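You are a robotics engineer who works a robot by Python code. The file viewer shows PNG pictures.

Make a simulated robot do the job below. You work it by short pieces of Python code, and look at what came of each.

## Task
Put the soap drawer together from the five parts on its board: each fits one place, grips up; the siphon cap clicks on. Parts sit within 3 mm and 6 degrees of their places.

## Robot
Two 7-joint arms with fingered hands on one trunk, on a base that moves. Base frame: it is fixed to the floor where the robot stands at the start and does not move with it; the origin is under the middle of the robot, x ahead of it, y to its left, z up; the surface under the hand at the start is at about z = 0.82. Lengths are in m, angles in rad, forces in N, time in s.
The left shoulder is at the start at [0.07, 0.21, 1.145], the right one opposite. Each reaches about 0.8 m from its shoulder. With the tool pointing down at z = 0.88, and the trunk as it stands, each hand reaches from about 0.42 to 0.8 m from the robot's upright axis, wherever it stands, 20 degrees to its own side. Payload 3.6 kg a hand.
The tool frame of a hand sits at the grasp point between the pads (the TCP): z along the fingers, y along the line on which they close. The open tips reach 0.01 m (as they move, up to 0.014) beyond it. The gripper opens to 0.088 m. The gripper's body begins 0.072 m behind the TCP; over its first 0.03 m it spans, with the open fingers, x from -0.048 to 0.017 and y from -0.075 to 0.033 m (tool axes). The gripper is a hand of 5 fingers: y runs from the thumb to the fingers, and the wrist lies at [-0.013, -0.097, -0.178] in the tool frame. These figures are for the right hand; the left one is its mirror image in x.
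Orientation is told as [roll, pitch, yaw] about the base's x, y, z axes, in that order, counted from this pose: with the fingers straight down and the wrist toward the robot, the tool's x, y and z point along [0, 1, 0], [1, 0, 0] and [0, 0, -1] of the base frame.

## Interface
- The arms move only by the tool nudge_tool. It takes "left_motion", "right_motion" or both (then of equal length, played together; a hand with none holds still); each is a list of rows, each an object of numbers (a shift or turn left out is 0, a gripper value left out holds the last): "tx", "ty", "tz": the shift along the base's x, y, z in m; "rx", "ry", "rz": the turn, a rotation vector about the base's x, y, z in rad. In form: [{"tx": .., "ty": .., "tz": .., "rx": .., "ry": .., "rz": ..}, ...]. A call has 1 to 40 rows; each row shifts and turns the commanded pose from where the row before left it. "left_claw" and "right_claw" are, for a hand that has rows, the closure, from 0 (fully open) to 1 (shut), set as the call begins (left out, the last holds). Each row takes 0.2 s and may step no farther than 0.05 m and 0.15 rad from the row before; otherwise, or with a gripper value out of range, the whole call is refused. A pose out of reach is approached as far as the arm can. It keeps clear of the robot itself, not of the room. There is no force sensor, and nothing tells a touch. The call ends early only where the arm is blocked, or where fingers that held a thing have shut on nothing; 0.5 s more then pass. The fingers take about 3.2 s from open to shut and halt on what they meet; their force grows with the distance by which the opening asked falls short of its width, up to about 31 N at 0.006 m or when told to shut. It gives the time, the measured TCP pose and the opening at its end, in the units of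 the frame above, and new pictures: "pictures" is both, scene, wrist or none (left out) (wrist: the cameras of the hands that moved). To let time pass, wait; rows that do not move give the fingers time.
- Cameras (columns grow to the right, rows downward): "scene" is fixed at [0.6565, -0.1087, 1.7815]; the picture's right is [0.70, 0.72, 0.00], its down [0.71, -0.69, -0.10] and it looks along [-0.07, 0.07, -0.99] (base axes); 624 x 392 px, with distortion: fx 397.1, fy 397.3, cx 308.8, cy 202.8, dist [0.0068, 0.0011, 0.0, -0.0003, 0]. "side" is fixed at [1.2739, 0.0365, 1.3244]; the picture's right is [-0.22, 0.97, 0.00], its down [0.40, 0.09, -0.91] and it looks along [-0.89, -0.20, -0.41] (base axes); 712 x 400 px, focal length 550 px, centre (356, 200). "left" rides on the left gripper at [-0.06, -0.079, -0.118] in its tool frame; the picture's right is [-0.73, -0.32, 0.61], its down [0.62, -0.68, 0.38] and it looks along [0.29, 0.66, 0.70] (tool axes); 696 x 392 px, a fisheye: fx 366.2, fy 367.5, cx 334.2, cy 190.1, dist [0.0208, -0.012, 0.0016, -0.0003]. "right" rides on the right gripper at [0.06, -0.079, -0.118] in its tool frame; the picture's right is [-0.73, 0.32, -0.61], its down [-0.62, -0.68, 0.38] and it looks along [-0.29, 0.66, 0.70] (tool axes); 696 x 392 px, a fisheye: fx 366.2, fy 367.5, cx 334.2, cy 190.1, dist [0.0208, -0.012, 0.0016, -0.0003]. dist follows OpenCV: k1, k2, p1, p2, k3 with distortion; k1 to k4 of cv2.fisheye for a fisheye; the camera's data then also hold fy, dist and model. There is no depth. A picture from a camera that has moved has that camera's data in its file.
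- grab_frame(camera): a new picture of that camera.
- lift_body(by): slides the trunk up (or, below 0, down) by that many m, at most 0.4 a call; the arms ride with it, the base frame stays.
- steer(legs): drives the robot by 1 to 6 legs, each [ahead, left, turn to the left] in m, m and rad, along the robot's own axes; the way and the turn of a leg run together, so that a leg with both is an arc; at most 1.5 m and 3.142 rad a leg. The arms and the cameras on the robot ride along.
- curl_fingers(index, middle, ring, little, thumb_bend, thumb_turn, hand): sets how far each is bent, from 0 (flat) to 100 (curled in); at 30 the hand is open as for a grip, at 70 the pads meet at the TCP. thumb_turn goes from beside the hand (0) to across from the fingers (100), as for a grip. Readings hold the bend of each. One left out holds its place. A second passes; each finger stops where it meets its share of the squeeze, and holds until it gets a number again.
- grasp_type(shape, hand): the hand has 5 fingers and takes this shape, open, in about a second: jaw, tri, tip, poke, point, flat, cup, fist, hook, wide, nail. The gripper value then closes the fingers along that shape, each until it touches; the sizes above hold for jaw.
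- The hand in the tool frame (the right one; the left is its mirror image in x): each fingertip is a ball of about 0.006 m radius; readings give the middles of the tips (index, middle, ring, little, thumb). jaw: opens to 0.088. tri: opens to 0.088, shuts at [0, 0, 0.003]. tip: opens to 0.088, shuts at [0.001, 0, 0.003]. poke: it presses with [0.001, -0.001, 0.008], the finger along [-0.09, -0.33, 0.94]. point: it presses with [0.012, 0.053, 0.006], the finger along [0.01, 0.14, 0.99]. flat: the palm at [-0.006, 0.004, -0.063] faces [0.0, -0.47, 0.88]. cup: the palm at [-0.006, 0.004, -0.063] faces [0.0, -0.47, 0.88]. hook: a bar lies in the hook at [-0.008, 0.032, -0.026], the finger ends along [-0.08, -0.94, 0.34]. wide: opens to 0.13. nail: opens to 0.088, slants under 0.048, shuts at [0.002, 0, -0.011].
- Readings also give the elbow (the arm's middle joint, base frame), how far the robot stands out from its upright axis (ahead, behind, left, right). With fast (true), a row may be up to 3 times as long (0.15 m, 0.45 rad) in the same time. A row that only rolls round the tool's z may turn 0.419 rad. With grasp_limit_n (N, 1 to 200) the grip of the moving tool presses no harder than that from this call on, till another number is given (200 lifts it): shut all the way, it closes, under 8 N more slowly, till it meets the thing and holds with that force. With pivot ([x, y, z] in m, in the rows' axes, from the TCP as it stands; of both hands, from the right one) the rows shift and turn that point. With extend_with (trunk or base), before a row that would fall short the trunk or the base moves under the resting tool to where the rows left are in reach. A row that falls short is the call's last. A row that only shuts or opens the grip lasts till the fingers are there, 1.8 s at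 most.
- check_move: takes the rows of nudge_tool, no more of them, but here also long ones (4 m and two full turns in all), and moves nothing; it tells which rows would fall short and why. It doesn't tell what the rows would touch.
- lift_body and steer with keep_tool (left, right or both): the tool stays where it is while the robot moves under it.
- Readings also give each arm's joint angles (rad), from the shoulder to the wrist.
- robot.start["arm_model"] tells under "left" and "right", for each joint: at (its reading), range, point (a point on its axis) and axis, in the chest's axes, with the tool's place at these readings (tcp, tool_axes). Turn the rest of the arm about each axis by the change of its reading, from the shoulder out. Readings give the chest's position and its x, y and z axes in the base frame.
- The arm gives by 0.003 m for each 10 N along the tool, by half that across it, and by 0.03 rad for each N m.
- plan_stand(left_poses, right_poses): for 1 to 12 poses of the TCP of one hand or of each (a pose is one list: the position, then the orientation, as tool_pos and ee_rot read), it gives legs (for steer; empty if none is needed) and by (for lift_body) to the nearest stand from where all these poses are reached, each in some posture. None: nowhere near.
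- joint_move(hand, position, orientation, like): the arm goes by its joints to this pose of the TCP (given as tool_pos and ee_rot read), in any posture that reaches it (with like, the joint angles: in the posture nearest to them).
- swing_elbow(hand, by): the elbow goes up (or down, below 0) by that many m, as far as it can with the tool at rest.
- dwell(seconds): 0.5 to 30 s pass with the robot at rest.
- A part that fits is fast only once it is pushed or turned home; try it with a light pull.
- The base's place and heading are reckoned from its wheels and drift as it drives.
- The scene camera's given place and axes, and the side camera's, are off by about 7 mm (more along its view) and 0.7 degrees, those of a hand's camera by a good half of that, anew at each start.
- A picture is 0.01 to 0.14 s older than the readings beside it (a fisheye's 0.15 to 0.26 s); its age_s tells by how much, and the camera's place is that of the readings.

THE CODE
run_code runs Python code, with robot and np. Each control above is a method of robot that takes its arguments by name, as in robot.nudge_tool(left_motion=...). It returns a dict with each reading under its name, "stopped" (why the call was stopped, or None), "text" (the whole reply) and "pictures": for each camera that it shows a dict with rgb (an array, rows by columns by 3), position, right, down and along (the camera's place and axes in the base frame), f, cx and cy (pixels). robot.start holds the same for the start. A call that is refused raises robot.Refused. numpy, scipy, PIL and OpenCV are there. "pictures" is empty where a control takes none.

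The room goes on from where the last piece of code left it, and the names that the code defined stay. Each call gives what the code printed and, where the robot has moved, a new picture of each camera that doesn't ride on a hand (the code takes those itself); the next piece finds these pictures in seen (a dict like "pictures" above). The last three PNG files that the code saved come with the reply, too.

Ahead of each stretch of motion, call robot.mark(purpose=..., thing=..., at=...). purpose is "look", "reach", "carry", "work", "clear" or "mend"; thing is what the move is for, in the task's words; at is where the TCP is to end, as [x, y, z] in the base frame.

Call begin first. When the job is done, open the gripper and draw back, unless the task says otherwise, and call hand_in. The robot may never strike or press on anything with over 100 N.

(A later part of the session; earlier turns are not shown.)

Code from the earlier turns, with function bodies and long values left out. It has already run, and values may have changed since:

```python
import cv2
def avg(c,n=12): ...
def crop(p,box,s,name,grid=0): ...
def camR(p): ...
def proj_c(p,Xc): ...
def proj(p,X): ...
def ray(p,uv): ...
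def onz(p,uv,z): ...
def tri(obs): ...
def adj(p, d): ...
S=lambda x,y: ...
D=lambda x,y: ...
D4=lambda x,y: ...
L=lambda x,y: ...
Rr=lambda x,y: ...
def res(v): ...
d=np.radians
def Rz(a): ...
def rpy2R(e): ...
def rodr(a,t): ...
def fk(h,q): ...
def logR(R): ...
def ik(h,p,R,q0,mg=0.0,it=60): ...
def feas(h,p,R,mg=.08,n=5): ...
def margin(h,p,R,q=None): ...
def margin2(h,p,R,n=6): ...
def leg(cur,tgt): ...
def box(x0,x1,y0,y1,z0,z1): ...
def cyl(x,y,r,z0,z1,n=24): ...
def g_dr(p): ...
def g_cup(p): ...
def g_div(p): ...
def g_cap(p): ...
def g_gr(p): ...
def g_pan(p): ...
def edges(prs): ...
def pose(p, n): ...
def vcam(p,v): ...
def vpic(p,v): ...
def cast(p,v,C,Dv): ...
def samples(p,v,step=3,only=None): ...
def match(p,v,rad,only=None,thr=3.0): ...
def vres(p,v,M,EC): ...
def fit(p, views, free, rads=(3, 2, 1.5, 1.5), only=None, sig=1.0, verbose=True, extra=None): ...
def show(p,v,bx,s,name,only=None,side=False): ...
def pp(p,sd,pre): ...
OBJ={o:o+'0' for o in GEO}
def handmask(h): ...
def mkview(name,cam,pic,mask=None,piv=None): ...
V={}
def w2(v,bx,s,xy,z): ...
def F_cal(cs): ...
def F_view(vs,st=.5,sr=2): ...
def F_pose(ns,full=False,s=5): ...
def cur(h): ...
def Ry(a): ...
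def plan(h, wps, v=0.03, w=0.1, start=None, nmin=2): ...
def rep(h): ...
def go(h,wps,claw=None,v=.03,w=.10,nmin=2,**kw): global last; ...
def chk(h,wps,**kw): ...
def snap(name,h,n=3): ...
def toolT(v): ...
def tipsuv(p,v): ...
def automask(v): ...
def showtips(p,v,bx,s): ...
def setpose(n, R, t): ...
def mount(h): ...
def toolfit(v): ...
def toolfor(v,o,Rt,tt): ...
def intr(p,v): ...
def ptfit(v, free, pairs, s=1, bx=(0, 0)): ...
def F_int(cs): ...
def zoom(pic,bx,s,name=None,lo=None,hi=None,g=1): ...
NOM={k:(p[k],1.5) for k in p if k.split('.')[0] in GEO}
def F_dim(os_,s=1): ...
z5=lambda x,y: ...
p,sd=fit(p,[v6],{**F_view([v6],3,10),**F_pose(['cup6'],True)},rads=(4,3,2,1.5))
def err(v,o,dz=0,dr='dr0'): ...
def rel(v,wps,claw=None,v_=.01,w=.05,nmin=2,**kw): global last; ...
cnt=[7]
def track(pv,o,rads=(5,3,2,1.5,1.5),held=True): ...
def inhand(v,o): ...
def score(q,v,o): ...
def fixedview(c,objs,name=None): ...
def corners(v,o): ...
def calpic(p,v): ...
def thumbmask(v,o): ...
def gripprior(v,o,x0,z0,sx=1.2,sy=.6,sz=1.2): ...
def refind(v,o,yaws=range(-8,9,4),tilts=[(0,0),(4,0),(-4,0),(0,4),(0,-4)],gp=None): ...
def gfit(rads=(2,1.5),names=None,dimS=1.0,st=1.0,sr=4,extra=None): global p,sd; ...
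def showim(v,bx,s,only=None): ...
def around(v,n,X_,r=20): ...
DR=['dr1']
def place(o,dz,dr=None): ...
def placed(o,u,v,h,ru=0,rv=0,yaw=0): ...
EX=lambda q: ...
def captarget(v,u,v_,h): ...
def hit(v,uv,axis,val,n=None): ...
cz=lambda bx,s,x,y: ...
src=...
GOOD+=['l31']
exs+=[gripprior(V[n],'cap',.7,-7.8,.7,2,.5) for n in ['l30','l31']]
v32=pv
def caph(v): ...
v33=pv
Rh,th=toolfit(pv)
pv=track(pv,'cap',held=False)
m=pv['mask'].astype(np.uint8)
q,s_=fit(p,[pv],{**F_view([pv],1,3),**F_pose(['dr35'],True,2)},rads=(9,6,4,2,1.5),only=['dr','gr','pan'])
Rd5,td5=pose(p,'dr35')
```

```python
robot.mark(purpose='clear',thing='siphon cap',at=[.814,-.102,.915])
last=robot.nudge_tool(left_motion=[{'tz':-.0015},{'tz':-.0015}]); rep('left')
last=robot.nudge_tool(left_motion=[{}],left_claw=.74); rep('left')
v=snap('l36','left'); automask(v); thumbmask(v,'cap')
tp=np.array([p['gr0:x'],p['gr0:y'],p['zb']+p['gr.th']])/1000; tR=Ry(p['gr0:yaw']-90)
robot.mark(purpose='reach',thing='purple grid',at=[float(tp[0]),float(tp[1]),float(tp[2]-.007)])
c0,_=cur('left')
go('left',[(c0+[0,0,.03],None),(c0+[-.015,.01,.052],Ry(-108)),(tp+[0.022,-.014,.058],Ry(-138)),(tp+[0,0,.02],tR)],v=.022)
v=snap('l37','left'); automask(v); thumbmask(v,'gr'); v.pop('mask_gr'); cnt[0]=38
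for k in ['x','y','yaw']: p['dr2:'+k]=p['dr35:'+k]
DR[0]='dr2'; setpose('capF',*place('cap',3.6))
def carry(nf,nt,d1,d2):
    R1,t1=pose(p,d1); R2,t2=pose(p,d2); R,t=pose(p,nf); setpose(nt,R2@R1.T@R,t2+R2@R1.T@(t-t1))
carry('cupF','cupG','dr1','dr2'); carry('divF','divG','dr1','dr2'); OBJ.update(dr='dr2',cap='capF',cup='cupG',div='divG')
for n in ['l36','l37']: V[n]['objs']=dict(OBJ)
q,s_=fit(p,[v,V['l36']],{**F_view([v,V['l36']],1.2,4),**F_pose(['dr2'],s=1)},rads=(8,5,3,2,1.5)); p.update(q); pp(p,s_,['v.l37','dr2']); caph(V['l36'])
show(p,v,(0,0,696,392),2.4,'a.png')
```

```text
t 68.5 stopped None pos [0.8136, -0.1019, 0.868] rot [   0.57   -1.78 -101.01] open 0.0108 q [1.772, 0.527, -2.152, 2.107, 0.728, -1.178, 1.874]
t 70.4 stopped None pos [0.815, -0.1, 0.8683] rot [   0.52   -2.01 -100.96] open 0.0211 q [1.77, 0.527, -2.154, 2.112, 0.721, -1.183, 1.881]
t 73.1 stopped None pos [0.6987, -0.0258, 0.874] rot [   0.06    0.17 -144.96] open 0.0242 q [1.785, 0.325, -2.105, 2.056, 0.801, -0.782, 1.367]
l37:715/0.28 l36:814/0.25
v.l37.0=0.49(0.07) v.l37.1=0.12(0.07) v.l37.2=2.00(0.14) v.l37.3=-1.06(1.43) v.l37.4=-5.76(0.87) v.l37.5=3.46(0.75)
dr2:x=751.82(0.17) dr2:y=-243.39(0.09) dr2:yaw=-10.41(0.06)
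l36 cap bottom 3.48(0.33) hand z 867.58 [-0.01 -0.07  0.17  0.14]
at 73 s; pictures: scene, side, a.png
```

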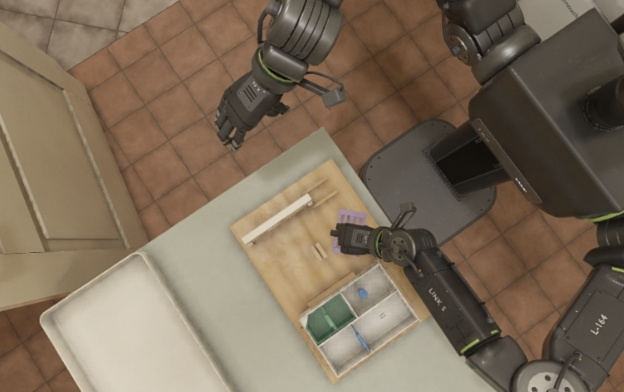

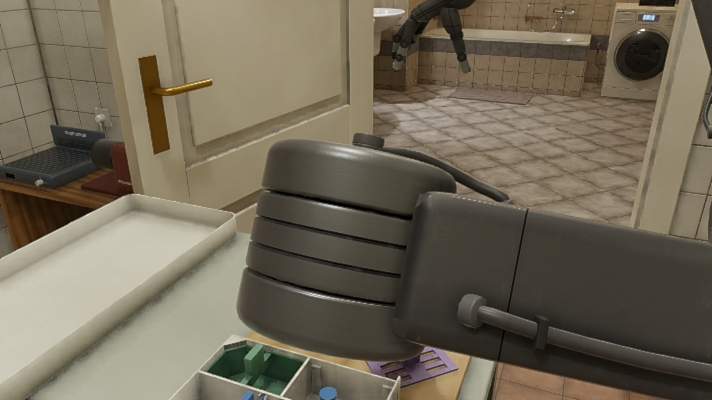

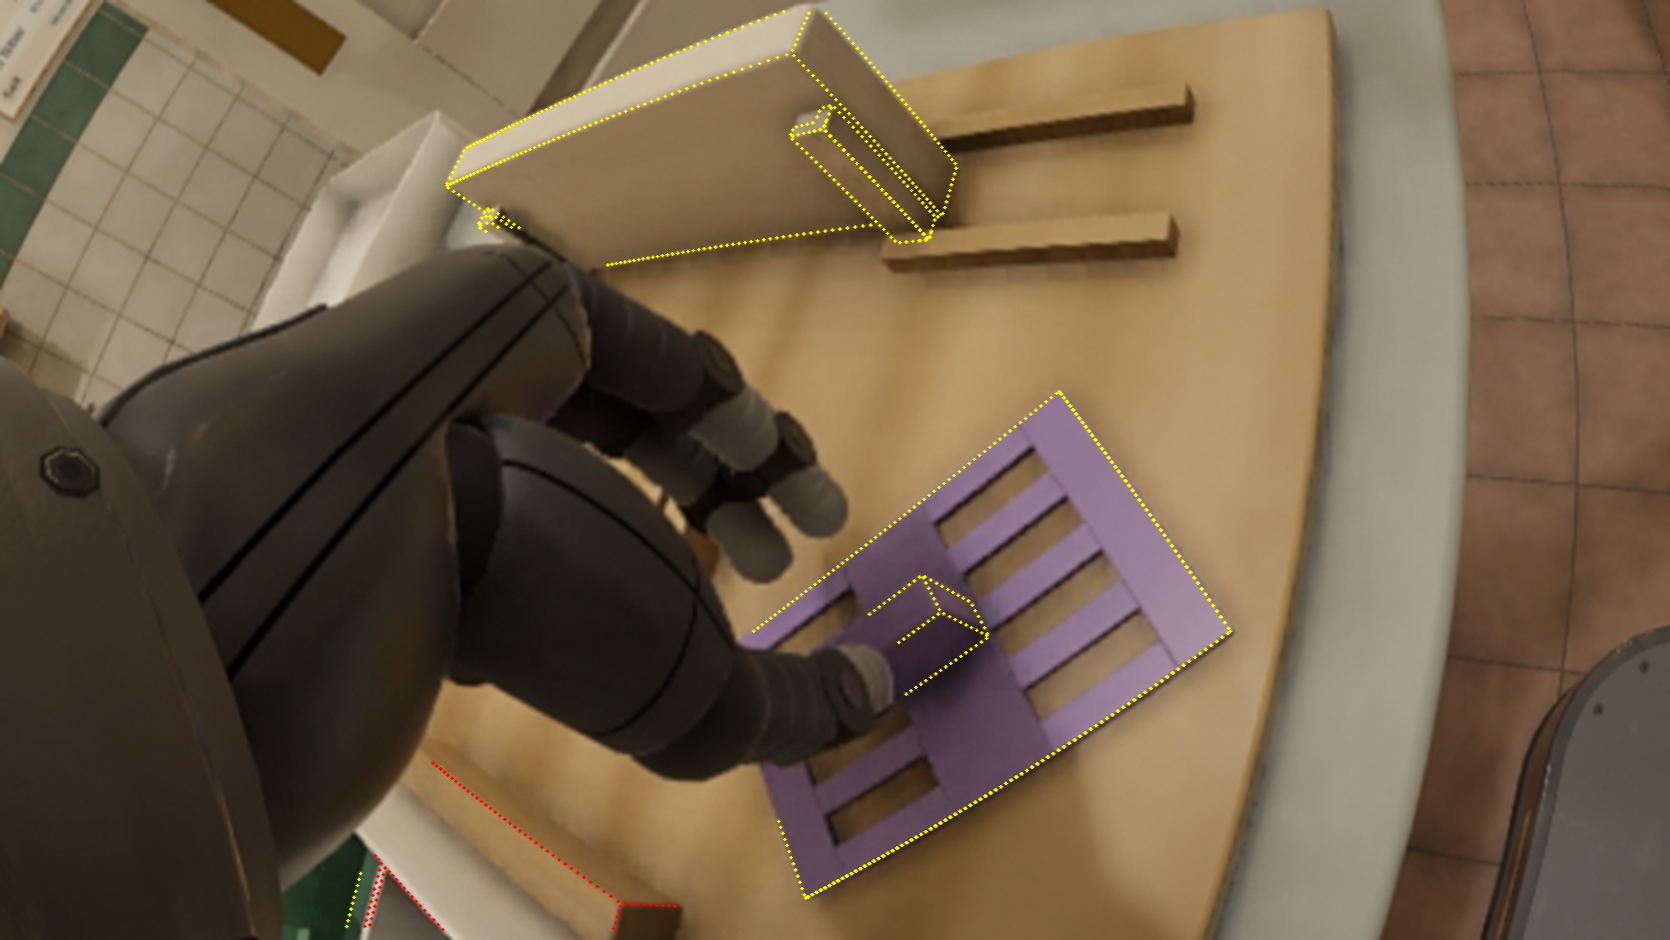

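```python
v=V['l37']
for xy in [(1032,446),(1050,473),(1064,496),(1085,523),(1100,549),(1120,579),(1139,608),(1159,636),(934,521),(1041,720)]: print(hit(v,cz((0,0),2.4,*xy),2,p['gr.H'],'gr0').round(1),end=' ')
src=src.replace("    return [box(-a,a,-b,b,0,p['gr.H']),","""    x0,x1,bw,H=p['gr.x0'],p['gr.x1'],p['gr.bw'],p['gr.H']
    return [box(-a,-x1,-b,b,0,H),box(x1,a,-b,b,0,H),box(-x0,x0,-b,b,0,H)]+[box(-x1-1,x1+1,y-bw/2,y+bw/2,0,H) for y in np.linspace(-b+bw/2,b-bw/2,5)]+["""); exec(src)
for k,x in dict(x0=(11.5,1),x1=(39.5,1),bw=(6.4,.7),H=(2.8,.3),th=(23.2,1)).items(): p['gr.'+k]=float(x[0]); NOM['gr.'+k]=x
p['gr0:z']=p['zb']-2.5; p['gr0:rx']=p['gr0:ry']=0.
p['pan0:z']=p['zb']-2.5; p['pan0:rx']=p['pan0:ry']=0.
for k in ['pan.H','pan.hh']: p[k]+=2.5; NOM[k]=(p[k],1.5)
EX=lambda q:np.concatenate([e(q) for e in exs]+[[(q['div0:z']-q['zb'])/2.,q['div0:ry']/.2,(q['pan0:z']-q['gr0:z'])/.3]+[q[a+b]/.05 for a in ['cap0','gr0','pan0'] for b in [':rx',':ry']]])
GOOD+=['l37']; gfit((3,2,1.5),names=GOOD,extra=EX); pp(p,sd,['zb','cal.l','gr','pan','v.l37'])
tp=np.array([p['gr0:x'],p['gr0:y'],p['gr0:z']+p['gr.th']])/1000; tR=Ry(p['gr0:yaw']-90)
rel(V['l37'],[(tp+tR@[-.0003,-.0003,.0075],tR)],v_=.010)
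v=snap('l38','left'); automask(v); q,s_=fit(p,[v],F_view([v],1.5,5),rads=(8,5,3,2,1.5)); p.update(q); inhand(v,'gr')
Rh,th=toolfit(v); off=Rh.T@(tp-th); cnt[0]=39; pv=v
if abs(off[0]-.0004)<.0012 and abs(off[1])<.002:
    last=robot.nudge_tool(left_motion=[{}],left_claw=1.0,grasp_limit_n=8); rep('left')
    pv=track(v,'gr'); refind(pv,'gr')
show(p,pv,(200,80,600,392),3.5,'a.png')
```

```text
[-40.  -25.9   0.3] [-39.9 -17.7   0.3] [-39.6 -11.3   0.3] [-40.1  -3.3   0.3] [-39.8   3.3   0.3] [-39.9  11.1   0.3] [-39.9  18.3   0.3] [-40.3  25.2   0.3] [-12.7 -26.3   0.3] [-12.7  25.6   0.3] scene0:787/0.24 side0:1195/0.12 left0:1462/0.27 right0:1302/0.27 left1:1517/0.28 right1:1106/0.26 left2:1253/0.23 right2:792/0.25 l3:1782/0.18 l4:1695/0.21 l5:1662/0.18 l6:998/0.18 l8:872/0.19 l12:935/0.16 l16:890/0.18 l18:742/0.21 l19:1153/0.21 l20:1006/0.21 l21:1035/0.22 l22:1563/0.22 sc22:655/0.24 l24:1613/0.21 l26:1652/0.22 l27:593/0.22 l28:331/0.18 l29:311/0.19 sd29:813/0.10 l30:1265/0.27 l31:1255/0.24 l37:1154/0.24
zb=833.37(0.58)
cal.left.0=0.85(0.41) cal.left.1=3.58(0.41) cal.left.2=-1.54(0.54) cal.left.3=-4.74(1.67) cal.left.4=-4.39(1.70) cal.left.5=-7.03(1.40) cal.left.f=1.03(0.80) cal.left.a=-0.99(0.37) cal.left.cx=-2.29(0.57) cal.left.cy=-0.04(0.47) cal.left.k=1.32(0.43)
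gr.L=103.46(0.15) gr.W=65.13(0.09) gr.H=3.14(0.06) gr.tw=22.55(0.16) gr.tt=8.84(0.11) gr.th=23.52(0.15) gr0:x=700.31(0.34) gr0:y=-22.86(0.33) gr0:yaw=-55.09(0.10) gr.x0=11.62(0.04) gr.x1=40.37(0.07) gr.bw=6.40(0.03) gr0:z=831.16(0.57) gr0:rx=0.01(0.04) gr0:ry=0.01(0.04)
pan.a=89.18(0.14) pan.T=17.37(0.05) pan.H=67.17(0.14) pan.ho=86.99(0.13) pan.hi=83.32(0.17) pan.hl=76.41(0.12) pan.hd=7.50(0.05) pan.hg=4.62(0.09) pan.hh=48.64(0.17) pan0:x=568.17(0.37) pan0:y=-122.27(0.43) pan0:yaw=79.16(0.10) pan0:z=832.45(0.58) pan0:rx=0.00(0.04) pan0:ry=0.09(0.04)
v.l37.0=0.38(0.36) v.l37.1=0.02(0.34) v.l37.2=1.71(0.28) v.l37.3=-0.34(1.75) v.l37.4=-4.85(1.63) v.l37.5=3.37(1.24)
t 74.1 stopped None pos [0.7, -0.0225, 0.8457] rot [  -0.46    0.06 -145.42] open 0.0242 q [1.702, 0.323, -2.117, 2.026, 0.716, -0.777, 1.381]
l38:1013/0.25
l38 top in tool [ 0.1 -0.3 -8.2] up axis [-0.006 -0.003 -1.   ] x axis deg -0.2 [ -6.8  17.7   3.4   8.1  16.5   3.1  -0.2 -17.3   2.1] [59.0, 60.0, 95.0, 96.0, 59.0, 100.0]
t 76.0 stopped None pos [0.7, -0.0225, 0.8456] rot [  -0.46    0.06 -145.42] open 0.0069 q [1.702, 0.323, -2.117, 2.028, 0.714, -0.777, 1.382]
l39:990/0.21
v.l39.0=0.30(0.20) v.l39.1=1.44(0.17) v.l39.2=-0.54(0.18) v.l39.3=1.65(1.61) v.l39.4=0.25(1.49) v.l39.5=4.12(1.29)
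gr39:x=701.45(0.20) gr39:y=-21.36(0.20) gr39:z=831.58(0.25) gr39:rx=0.37(0.32) gr39:ry=-0.06(0.15) gr39:yaw=-54.08(0.13)
gr off its place (drawer axes): mm [-125.82   44.31   -1.79] deg [ 0.36 -0.14 46.51]
l39:990/0.20
score 518 sd {'x': 0.2, 'y': 0.2, 'yaw': 0.13, 'z': 0.24, 'rx': 0.32, 'ry': 0.15}
gr off its place (drawer axes): mm [-125.82   44.35   -1.78] deg [ 0.36 -0.13 46.52]
l39 top in tool [  0.3  -1.4 -10. ] up axis [-0.004  0.002 -1.   ] x axis deg -1.1 [ -6.8   7.    3.7   7.3   6.7   2.3  -1.2 -11.    1.6] [69.0, 69.0, 99.0, 100.0, 65.0, 100.0]
at 76 s; pictures: scene, side, a.png
```

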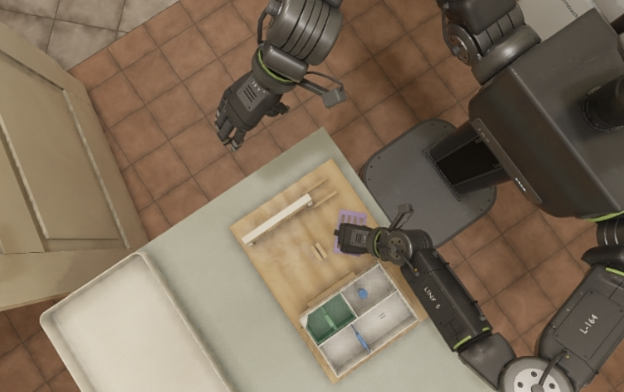

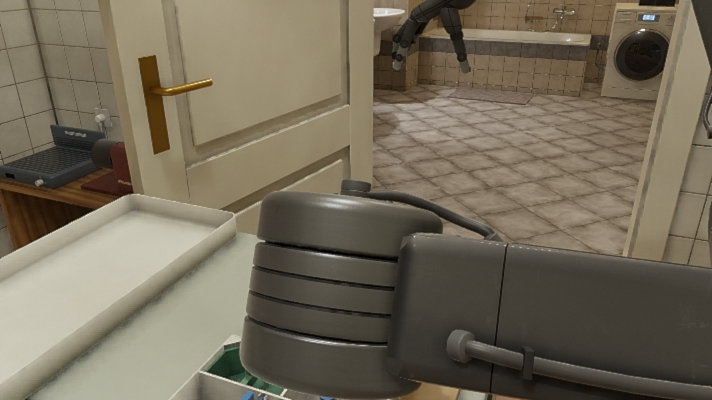

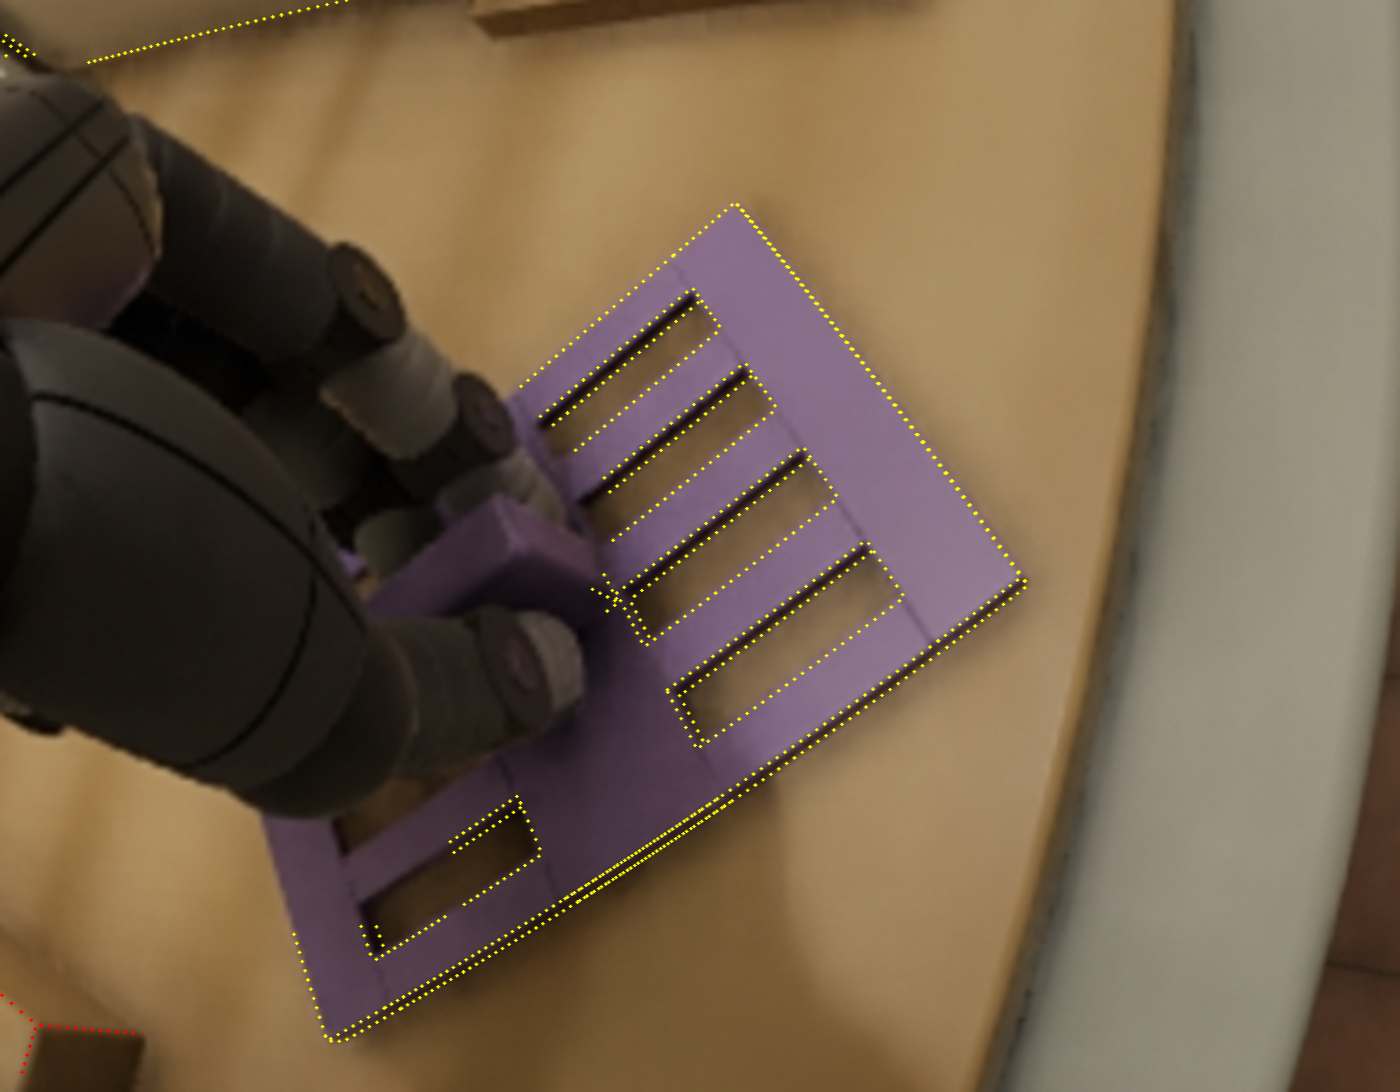

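```python
tp,tR=toolfor(pv,'gr',*placed('gr',0,0,61)); Rh,th=toolfit(pv)
wps=[(th+[0,0,.045],None),(th+[.014,-.008,.074],Rz(d(-8))@Rh),(tp+[-.014,.008,.012],Rz(d(4))@tR),(tp,tR)]
r=robot.check_move(left_motion=plan('left',wps,.02,.1,start=(th,Rh))); print(r['text'])
if 'every row is in reach' in r['text']:
    robot.mark(purpose='carry',thing='purple grid',at=[float(tp[0]),float(tp[1]),.894])
    rel(pv,wps,v_=.02,w=.1)
    pv=track(pv,'gr',rads=(8,5,3,2,1.5)); refind(pv,'gr'); show(p,pv,(200,0,696,392),3,'a.png')
```

```text
every row is in reach
left fingertips at the last pose, as now bent (base frame): [[0.81, -0.079, 0.906], [0.807, -0.093, 0.906], [0.817, -0.109, 0.96], [0.815, -0.118, 0.965], [0.826, -0.089, 0.907]]
t 78.9 stopped None pos [0.8138, -0.0872, 0.9102] rot [ -0.23  -0.4  168.16] open 0.006 q [1.716, 0.745, -1.943, 1.803, 2.103, -0.77, -0.831]
l40:1398/0.37
v.l40.0=0.03(0.07) v.l40.1=2.21(0.06) v.l40.2=-0.39(0.15) v.l40.3=4.17(0.98) v.l40.4=-4.31(0.84) v.l40.5=6.71(0.46)
gr40:x=816.27(0.15) gr40:y=-87.27(0.07) gr40:z=895.81(0.24) gr40:rx=1.69(0.24) gr40:ry=0.19(0.28) gr40:yaw=-100.16(0.12)
gr off its place (drawer axes): mm [-0.84  0.62 62.44] deg [1.63 0.49 0.43]
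l40:1393/0.37
score 452 sd {'x': 0.15, 'y': 0.07, 'yaw': 0.12, 'z': 0.24, 'rx': 0.24, 'ry': 0.28}
gr off its place (drawer axes): mm [-0.82  0.58 62.52] deg [1.68 0.47 0.42]
l40 top in tool [ 0.5 -1.5 -9.7] up axis [ 0.019 -0.005 -1.   ] x axis deg -1.3 [ -6.4   8.    3.1   7.3   6.7   2.3  -1.2 -11.    1.6] [69.0, 69.0, 100.0, 100.0, 66.0, 100.0]
at 79 s; pictures: scene, side, a.png
```

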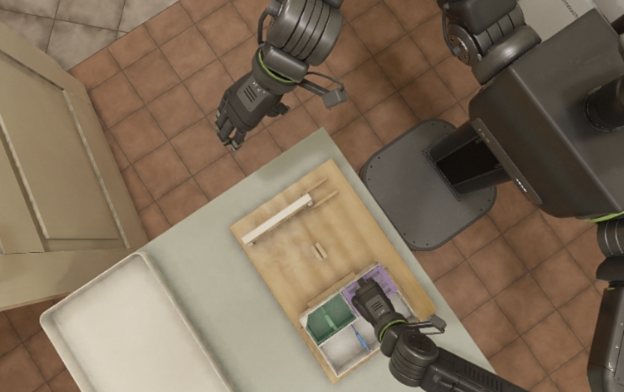

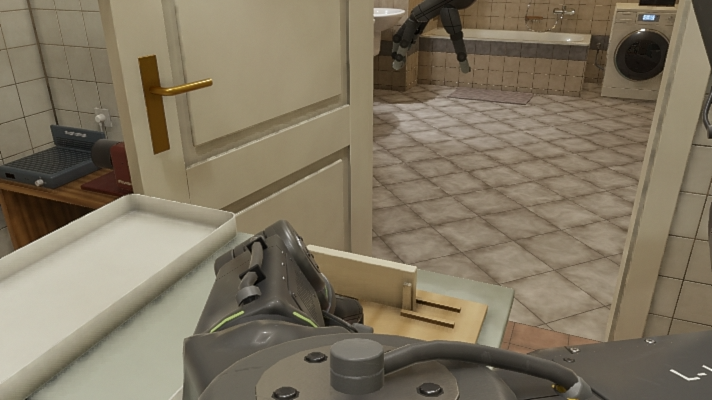

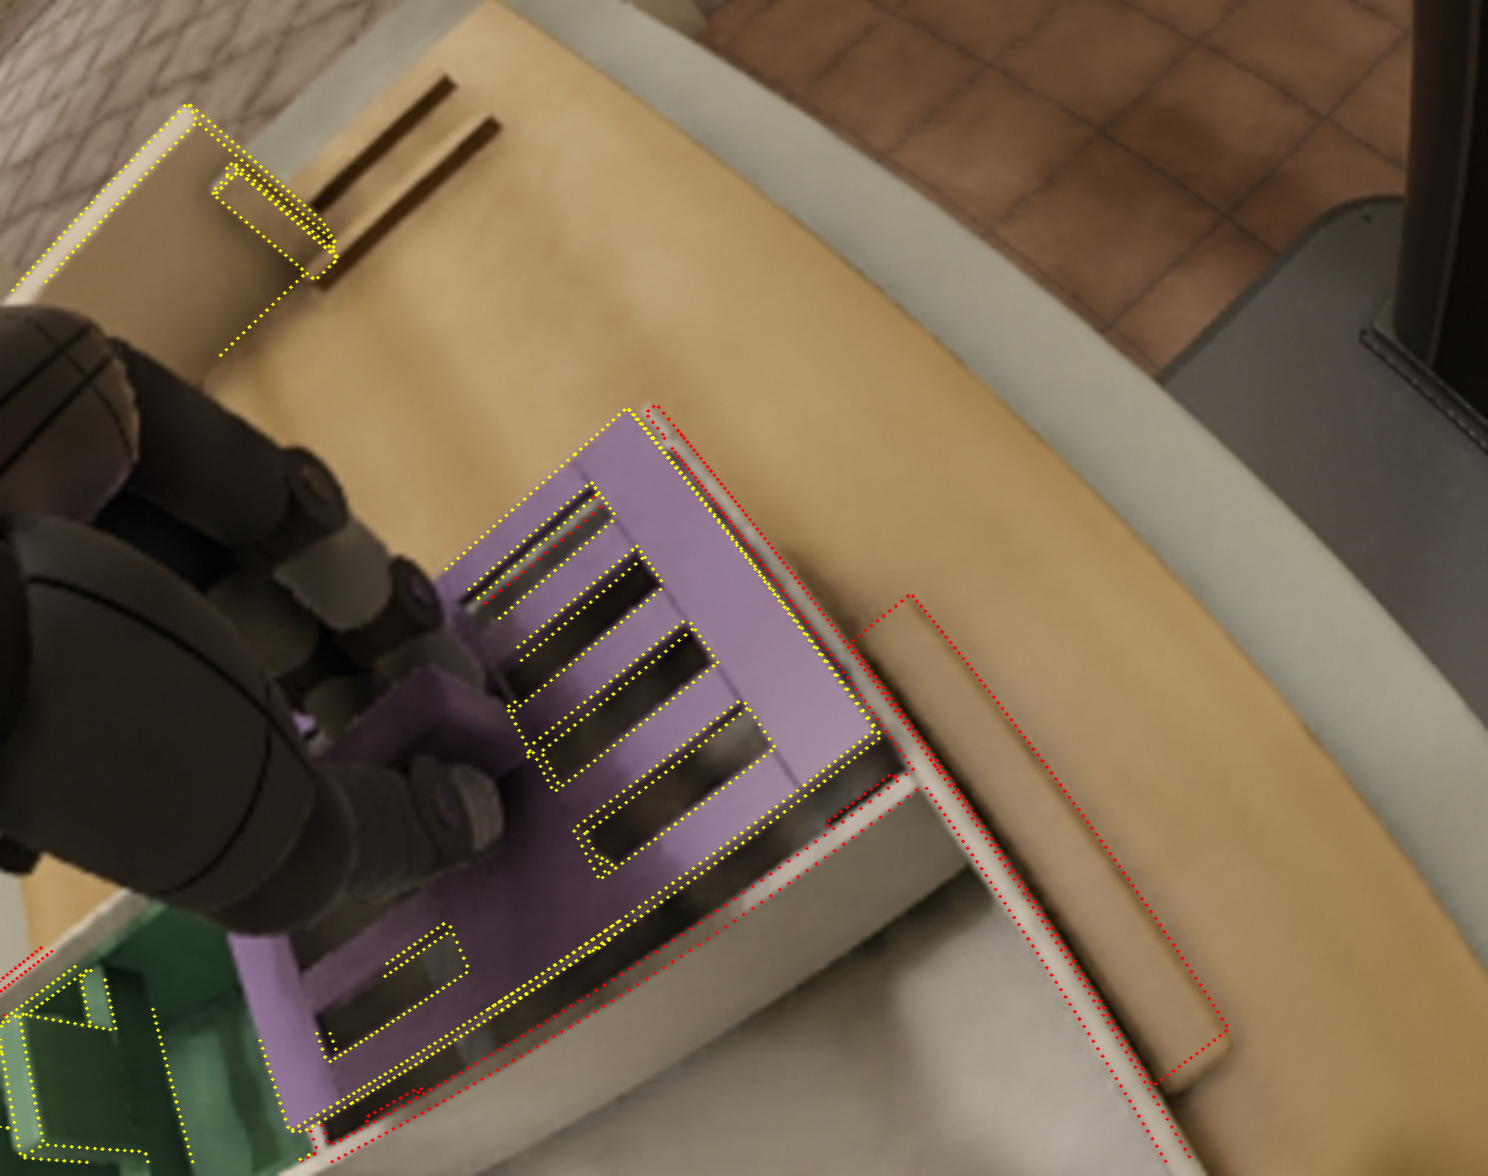

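```python
def review(v,o,offs=(-2,0,2)):
    best=None; only=[k for k in v['objs'] if k!=o]
    for dx in offs:
      for dy in offs:
        q=dict(p)
        for i,x in enumerate([dx,dy,0,0,0,0]): q['v.%s.%d'%(v['name'],i)]=float(x)
        q,_=fit(q,[v],F_view([v],1.5,5),rads=(7,4,2.5,1.5),only=only,verbose=False); s=sum(score(q,v,k) for k in only)
        if best is None or s>best[0]: best=(s,q)
    print('view score',sum(score(p,v,k) for k in only),'->',best[0]); p.update(best[1]); pp(p,{},['v.%s.'%v['name']])
review(pv,'gr'); refind(pv,'gr',yaws=[0])
GOOD+=['l36','l38','l40']; gfit((3,2,1.5),names=GOOD,extra=EX); pp(p,sd,['dr.','dr2','v.l40']); err(pv,'gr',dr='dr2'); inhand(pv,'gr')
show(p,pv,(170,110,620,392),3.6,'a.png')
```

```text
view score 513.0240589202989 -> 512.6193706504345
v.l40.0=0.01(0.00) v.l40.1=2.16(0.00) v.l40.2=-0.32(0.00) v.l40.3=4.69(0.00) v.l40.4=-4.70(0.00) v.l40.5=6.12(0.00)
l40:1390/0.36
score 452 sd {'x': 0.15, 'y': 0.07, 'yaw': 0.12, 'z': 0.24, 'rx': 0.24, 'ry': 0.28}
gr off its place (drawer axes): mm [-0.81  0.54 62.57] deg [1.71 0.46 0.41]
l40 top in tool [ 0.5 -1.5 -9.7] up axis [ 0.019 -0.005 -1.   ] x axis deg -1.3 [ -6.4   8.    3.1   7.3   6.7   2.3  -1.2 -11.    1.6] [69.0, 69.0, 100.0, 100.0, 66.0, 100.0]
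scene0:795/0.24 side0:1190/0.13 left0:1457/0.26 right0:1307/0.27 left1:1517/0.29 right1:1111/0.25 left2:1259/0.23 right2:791/0.24 l3:1783/0.19 l4:1695/0.21 l5:1658/0.17 l6:990/0.20 l8:872/0.19 l12:938/0.17 l16:889/0.18 l18:746/0.21 l19:1151/0.22 l20:1008/0.23 l21:1028/0.25 l22:1558/0.22 sc22:663/0.25 l24:1607/0.21 l26:1649/0.22 l27:594/0.22 l28:329/0.14 l29:308/0.15 sd29:816/0.11 l30:1266/0.26 l31:1256/0.23 l37:1154/0.21 l36:1253/0.23 l38:1013/0.21 l40:1364/0.27
dr.W=149.63(0.21) dr.L=219.55(0.27) dr.H=52.96(0.22) dr.t=2.59(0.02) dr.m=71.25(0.09) dr.c=109.60(0.15) dr.f=6.94(0.10) dr.ft=2.33(0.08) dr.ch=19.98(0.10) dr.sv=89.58(0.15) dr.sg=4.59(0.15) dr.rw=2.95(0.11) dr.rd=4.36(0.10) dr.rh=51.10(0.35) dr.fl=2.50(0.10) dr.tu=36.24(0.08) dr.tv=149.75(0.20) dr.tr=3.74(0.05) dr.th=34.69(0.33) dr.w0=-13.94(0.04) dr.w1=-1.11(1.50) dr.w2=29.94(0.25) dr.w3=159.11(0.23) dr.w4=18.60(0.22) dr.s0=26.25(0.39) dr.s1=122.35(1.39) dr.s2=220.06(0.29) dr.s3=233.90(0.30) dr.s4=3.75(0.66) dr.ld=4.10(0.04) dr.l0=2.93(0.07) dr.l1=14.43(0.08) dr.lh=44.95(0.24) dr.kr=8.94(0.08) dr.kh=5.14(0.53) dr.tr2=4.38(0.10)
dr2:x=751.21(0.37) dr2:y=-243.44(0.33) dr2:yaw=-10.56(0.11)
v.l40.0=-0.19(0.40) v.l40.1=1.28(0.39) v.l40.2=-0.97(0.31) v.l40.3=-2.05(1.50) v.l40.4=-1.59(1.46) v.l40.5=3.89(1.19)
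gr off its place (drawer axes): mm [-1.19  0.52 61.56] deg [1.13 0.57 0.26]
l40 top in tool [ 0.4 -1.3 -9.6] up axis [ 0.017 -0.005 -1.   ] x axis deg -1.3 [ -6.4   8.    3.1   7.3   6.7   2.3  -1.2 -11.    1.6] [69.0, 69.0, 100.0, 100.0, 66.0, 100.0]
at 79 s; pictures: a.png
```

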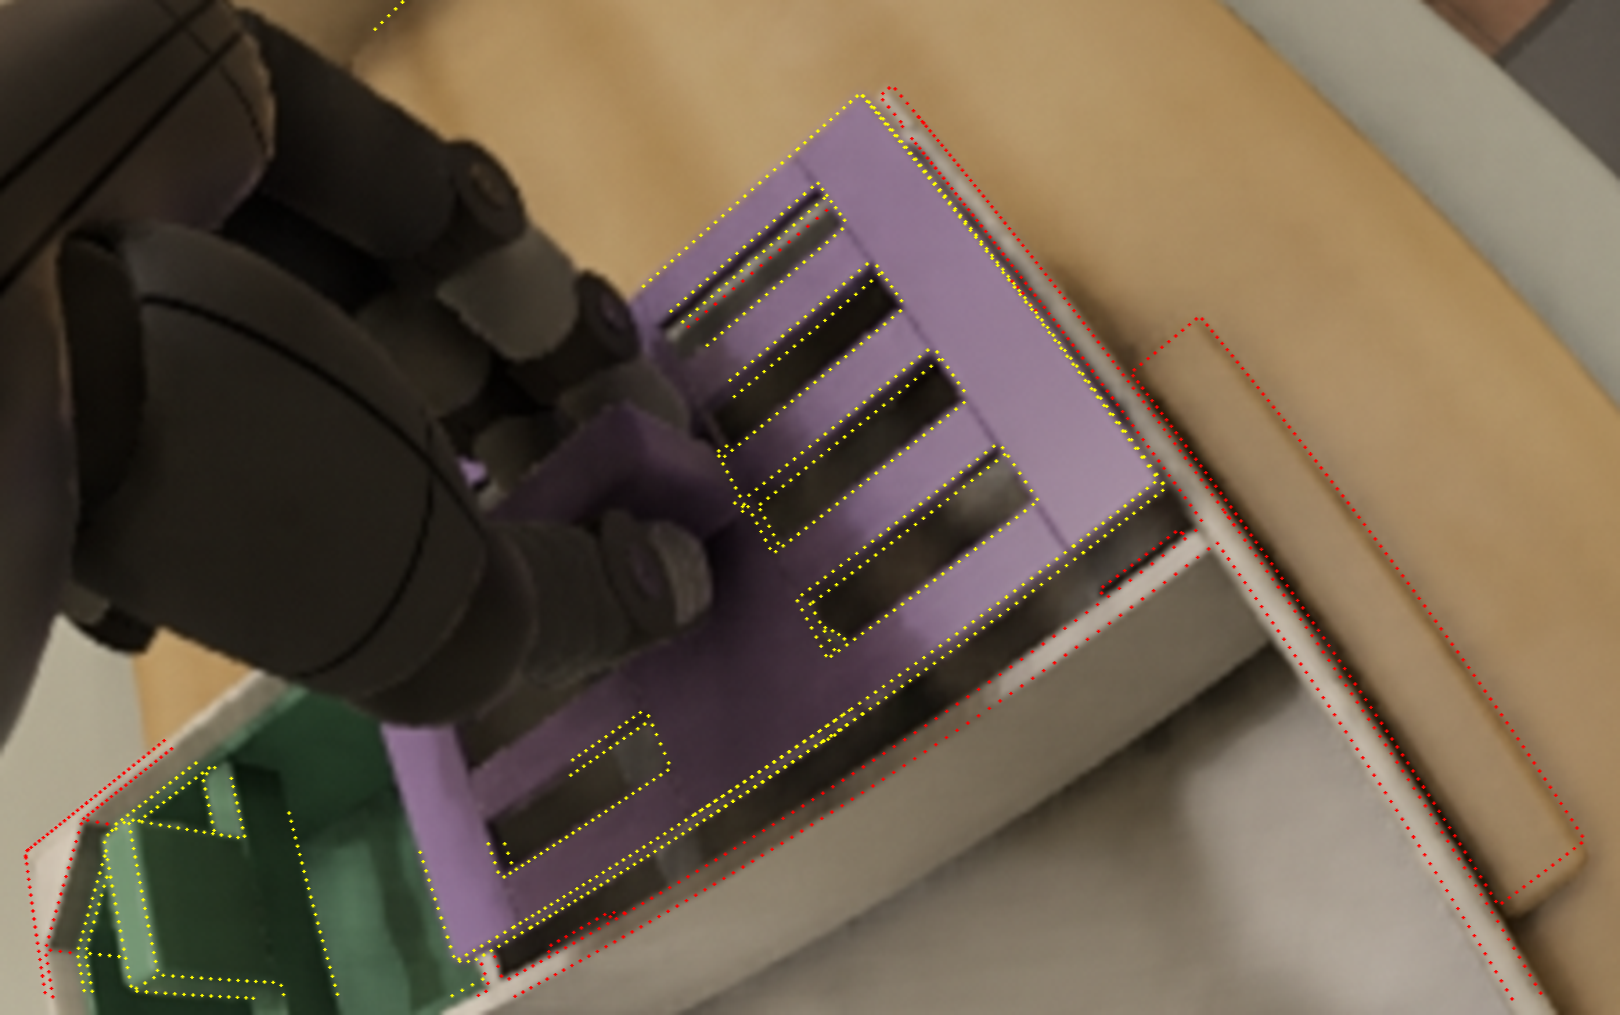

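```python
def offs(v,o):
    Rt,tt=place(o,0); R,t=pose(p,v['objs'][o]); Rd,_=pose(p,DR[0]); return np.r_[Rd.T@(t-tt),np.degrees(Rd.T@logR(R@Rt.T))]
rel(pv,[toolfor(pv,'gr',*placed('gr',0,0,54.5))],v_=.003)
pv=track(pv,'gr'); refind(pv,'gr',yaws=[-3,0,3]); e=offs(pv,'gr')
if abs(e[0])+abs(e[5])*.9<.8 and abs(e[1])+abs(e[5])*.57<.9:
    rel(pv,[toolfor(pv,'gr',*placed('gr',0,0,44.6))],v_=.003)
    pv=track(pv,'gr'); refind(pv,'gr',yaws=[-3,0,3])
show(p,pv,(170,110,620,392),3.6,'a.png')
```

```text
t 80.0 stopped None pos [0.8159, -0.0875, 0.9028] rot [  0.74   0.23 168.28] open 0.0061 q [1.721, 0.742, -1.97, 1.812, 2.079, -0.74, -0.826]
l41:1406/0.25
v.l41.0=-0.91(0.07) v.l41.1=1.25(0.04) v.l41.2=-0.10(0.16) v.l41.3=-0.10(0.90) v.l41.4=-5.42(0.81) v.l41.5=2.99(0.41)
gr41:x=817.96(0.16) gr41:y=-88.20(0.06) gr41:z=889.31(0.25) gr41:rx=-0.12(0.24) gr41:ry=-0.39(0.28) gr41:yaw=-100.28(0.11)
gr off its place (drawer axes): mm [ 0.89  0.92 55.89] deg [-0.05 -0.4   0.28]
l41:1392/0.25
score 437 sd {'x': 0.16, 'y': 0.06, 'yaw': 0.11, 'z': 0.25, 'rx': 0.23, 'ry': 0.28}
gr off its place (drawer axes): mm [ 0.96  0.94 56.08] deg [ 0.01 -0.43  0.27]
l41 top in tool [ 0.4 -1.4 -9.9] up axis [ 0.012 -0.002 -1.   ] x axis deg -1.4 [ -6.4   8.    3.1   7.3   6.7   2.3  -1.2 -11.    1.6] [69.0, 69.0, 100.0, 100.0, 66.0, 100.0]
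at 80 s; pictures: scene, side, a.png
```

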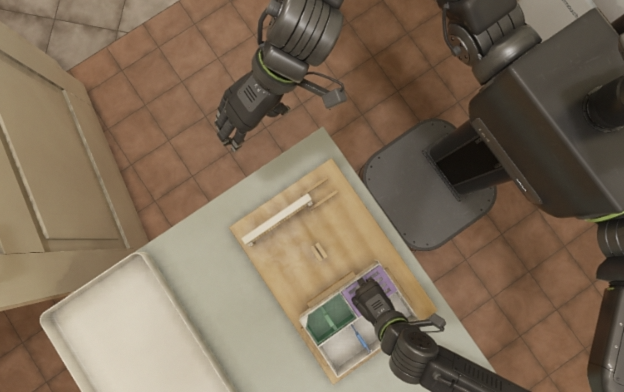

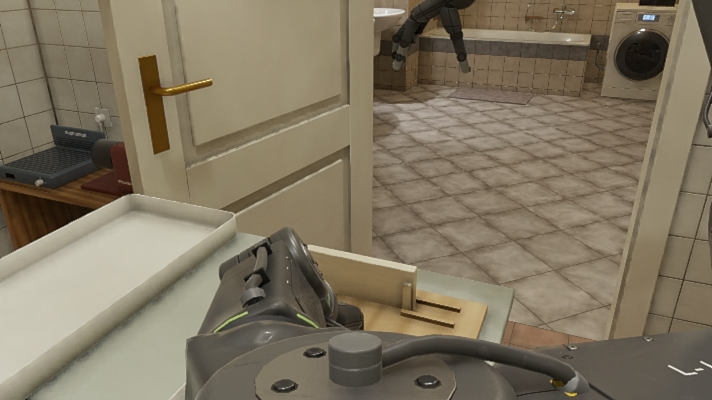

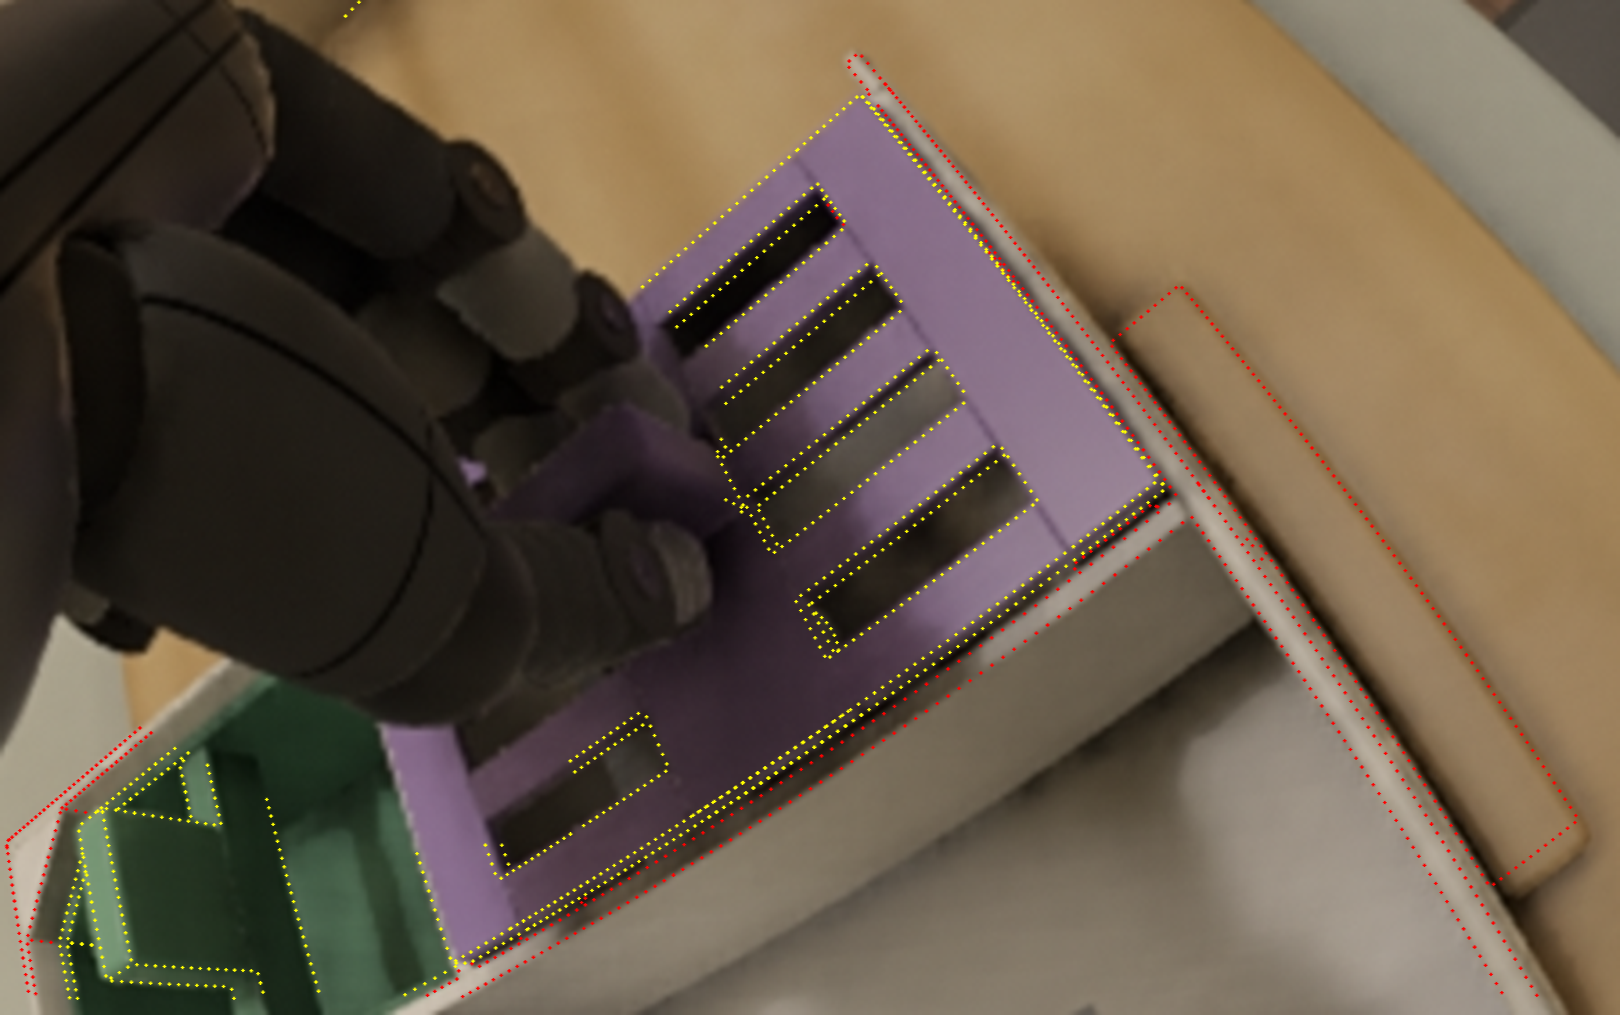

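```python
rel(pv,[toolfor(pv,'gr',*placed('gr',0,0,55,0,-.3,.1)),toolfor(pv,'gr',*placed('gr',0,0,45,0,-.3,.1))],v_=.002)
pv=track(pv,'gr'); refind(pv,'gr',yaws=[-3,0,3])
show(p,pv,(170,110,620,392),3.6,'a.png')
```

```text
t 81.6 stopped None pos [0.8152, -0.0884, 0.9005] rot [  0.86   0.06 167.7 ] open 0.008 q [1.702, 0.733, -1.962, 1.794, 2.08, -0.744, -0.845]
l42:1452/0.27
v.l42.0=0.30(0.07) v.l42.1=1.16(0.04) v.l42.2=0.12(0.14) v.l42.3=2.88(0.84) v.l42.4=-5.56(0.76) v.l42.5=2.25(0.42)
gr42:x=817.58(0.15) gr42:y=-88.58(0.06) gr42:z=887.44(0.22) gr42:rx=0.51(0.24) gr42:ry=-0.68(0.26) gr42:yaw=-98.11(0.12)
gr off its place (drawer axes): mm [ 0.59  0.47 54.02] deg [ 0.61 -0.59  2.45]
l42:1448/0.27
score 442 sd {'x': 0.15, 'y': 0.06, 'yaw': 0.12, 'z': 0.22, 'rx': 0.24, 'ry': 0.26}
gr off its place (drawer axes): mm [ 0.6   0.47 54.04] deg [ 0.61 -0.58  2.45]
l42 top in tool [  0.7  -1.9 -11. ] up axis [ 0.023  0.002 -1.   ] x axis deg -4.0 [ -6.1   6.7   2.4   7.5   6.1   2.8  -1.2 -11.    1.6] [69.0, 70.0, 100.0, 100.0, 65.0, 100.0]
at 82 s; pictures: scene, side, a.png
```

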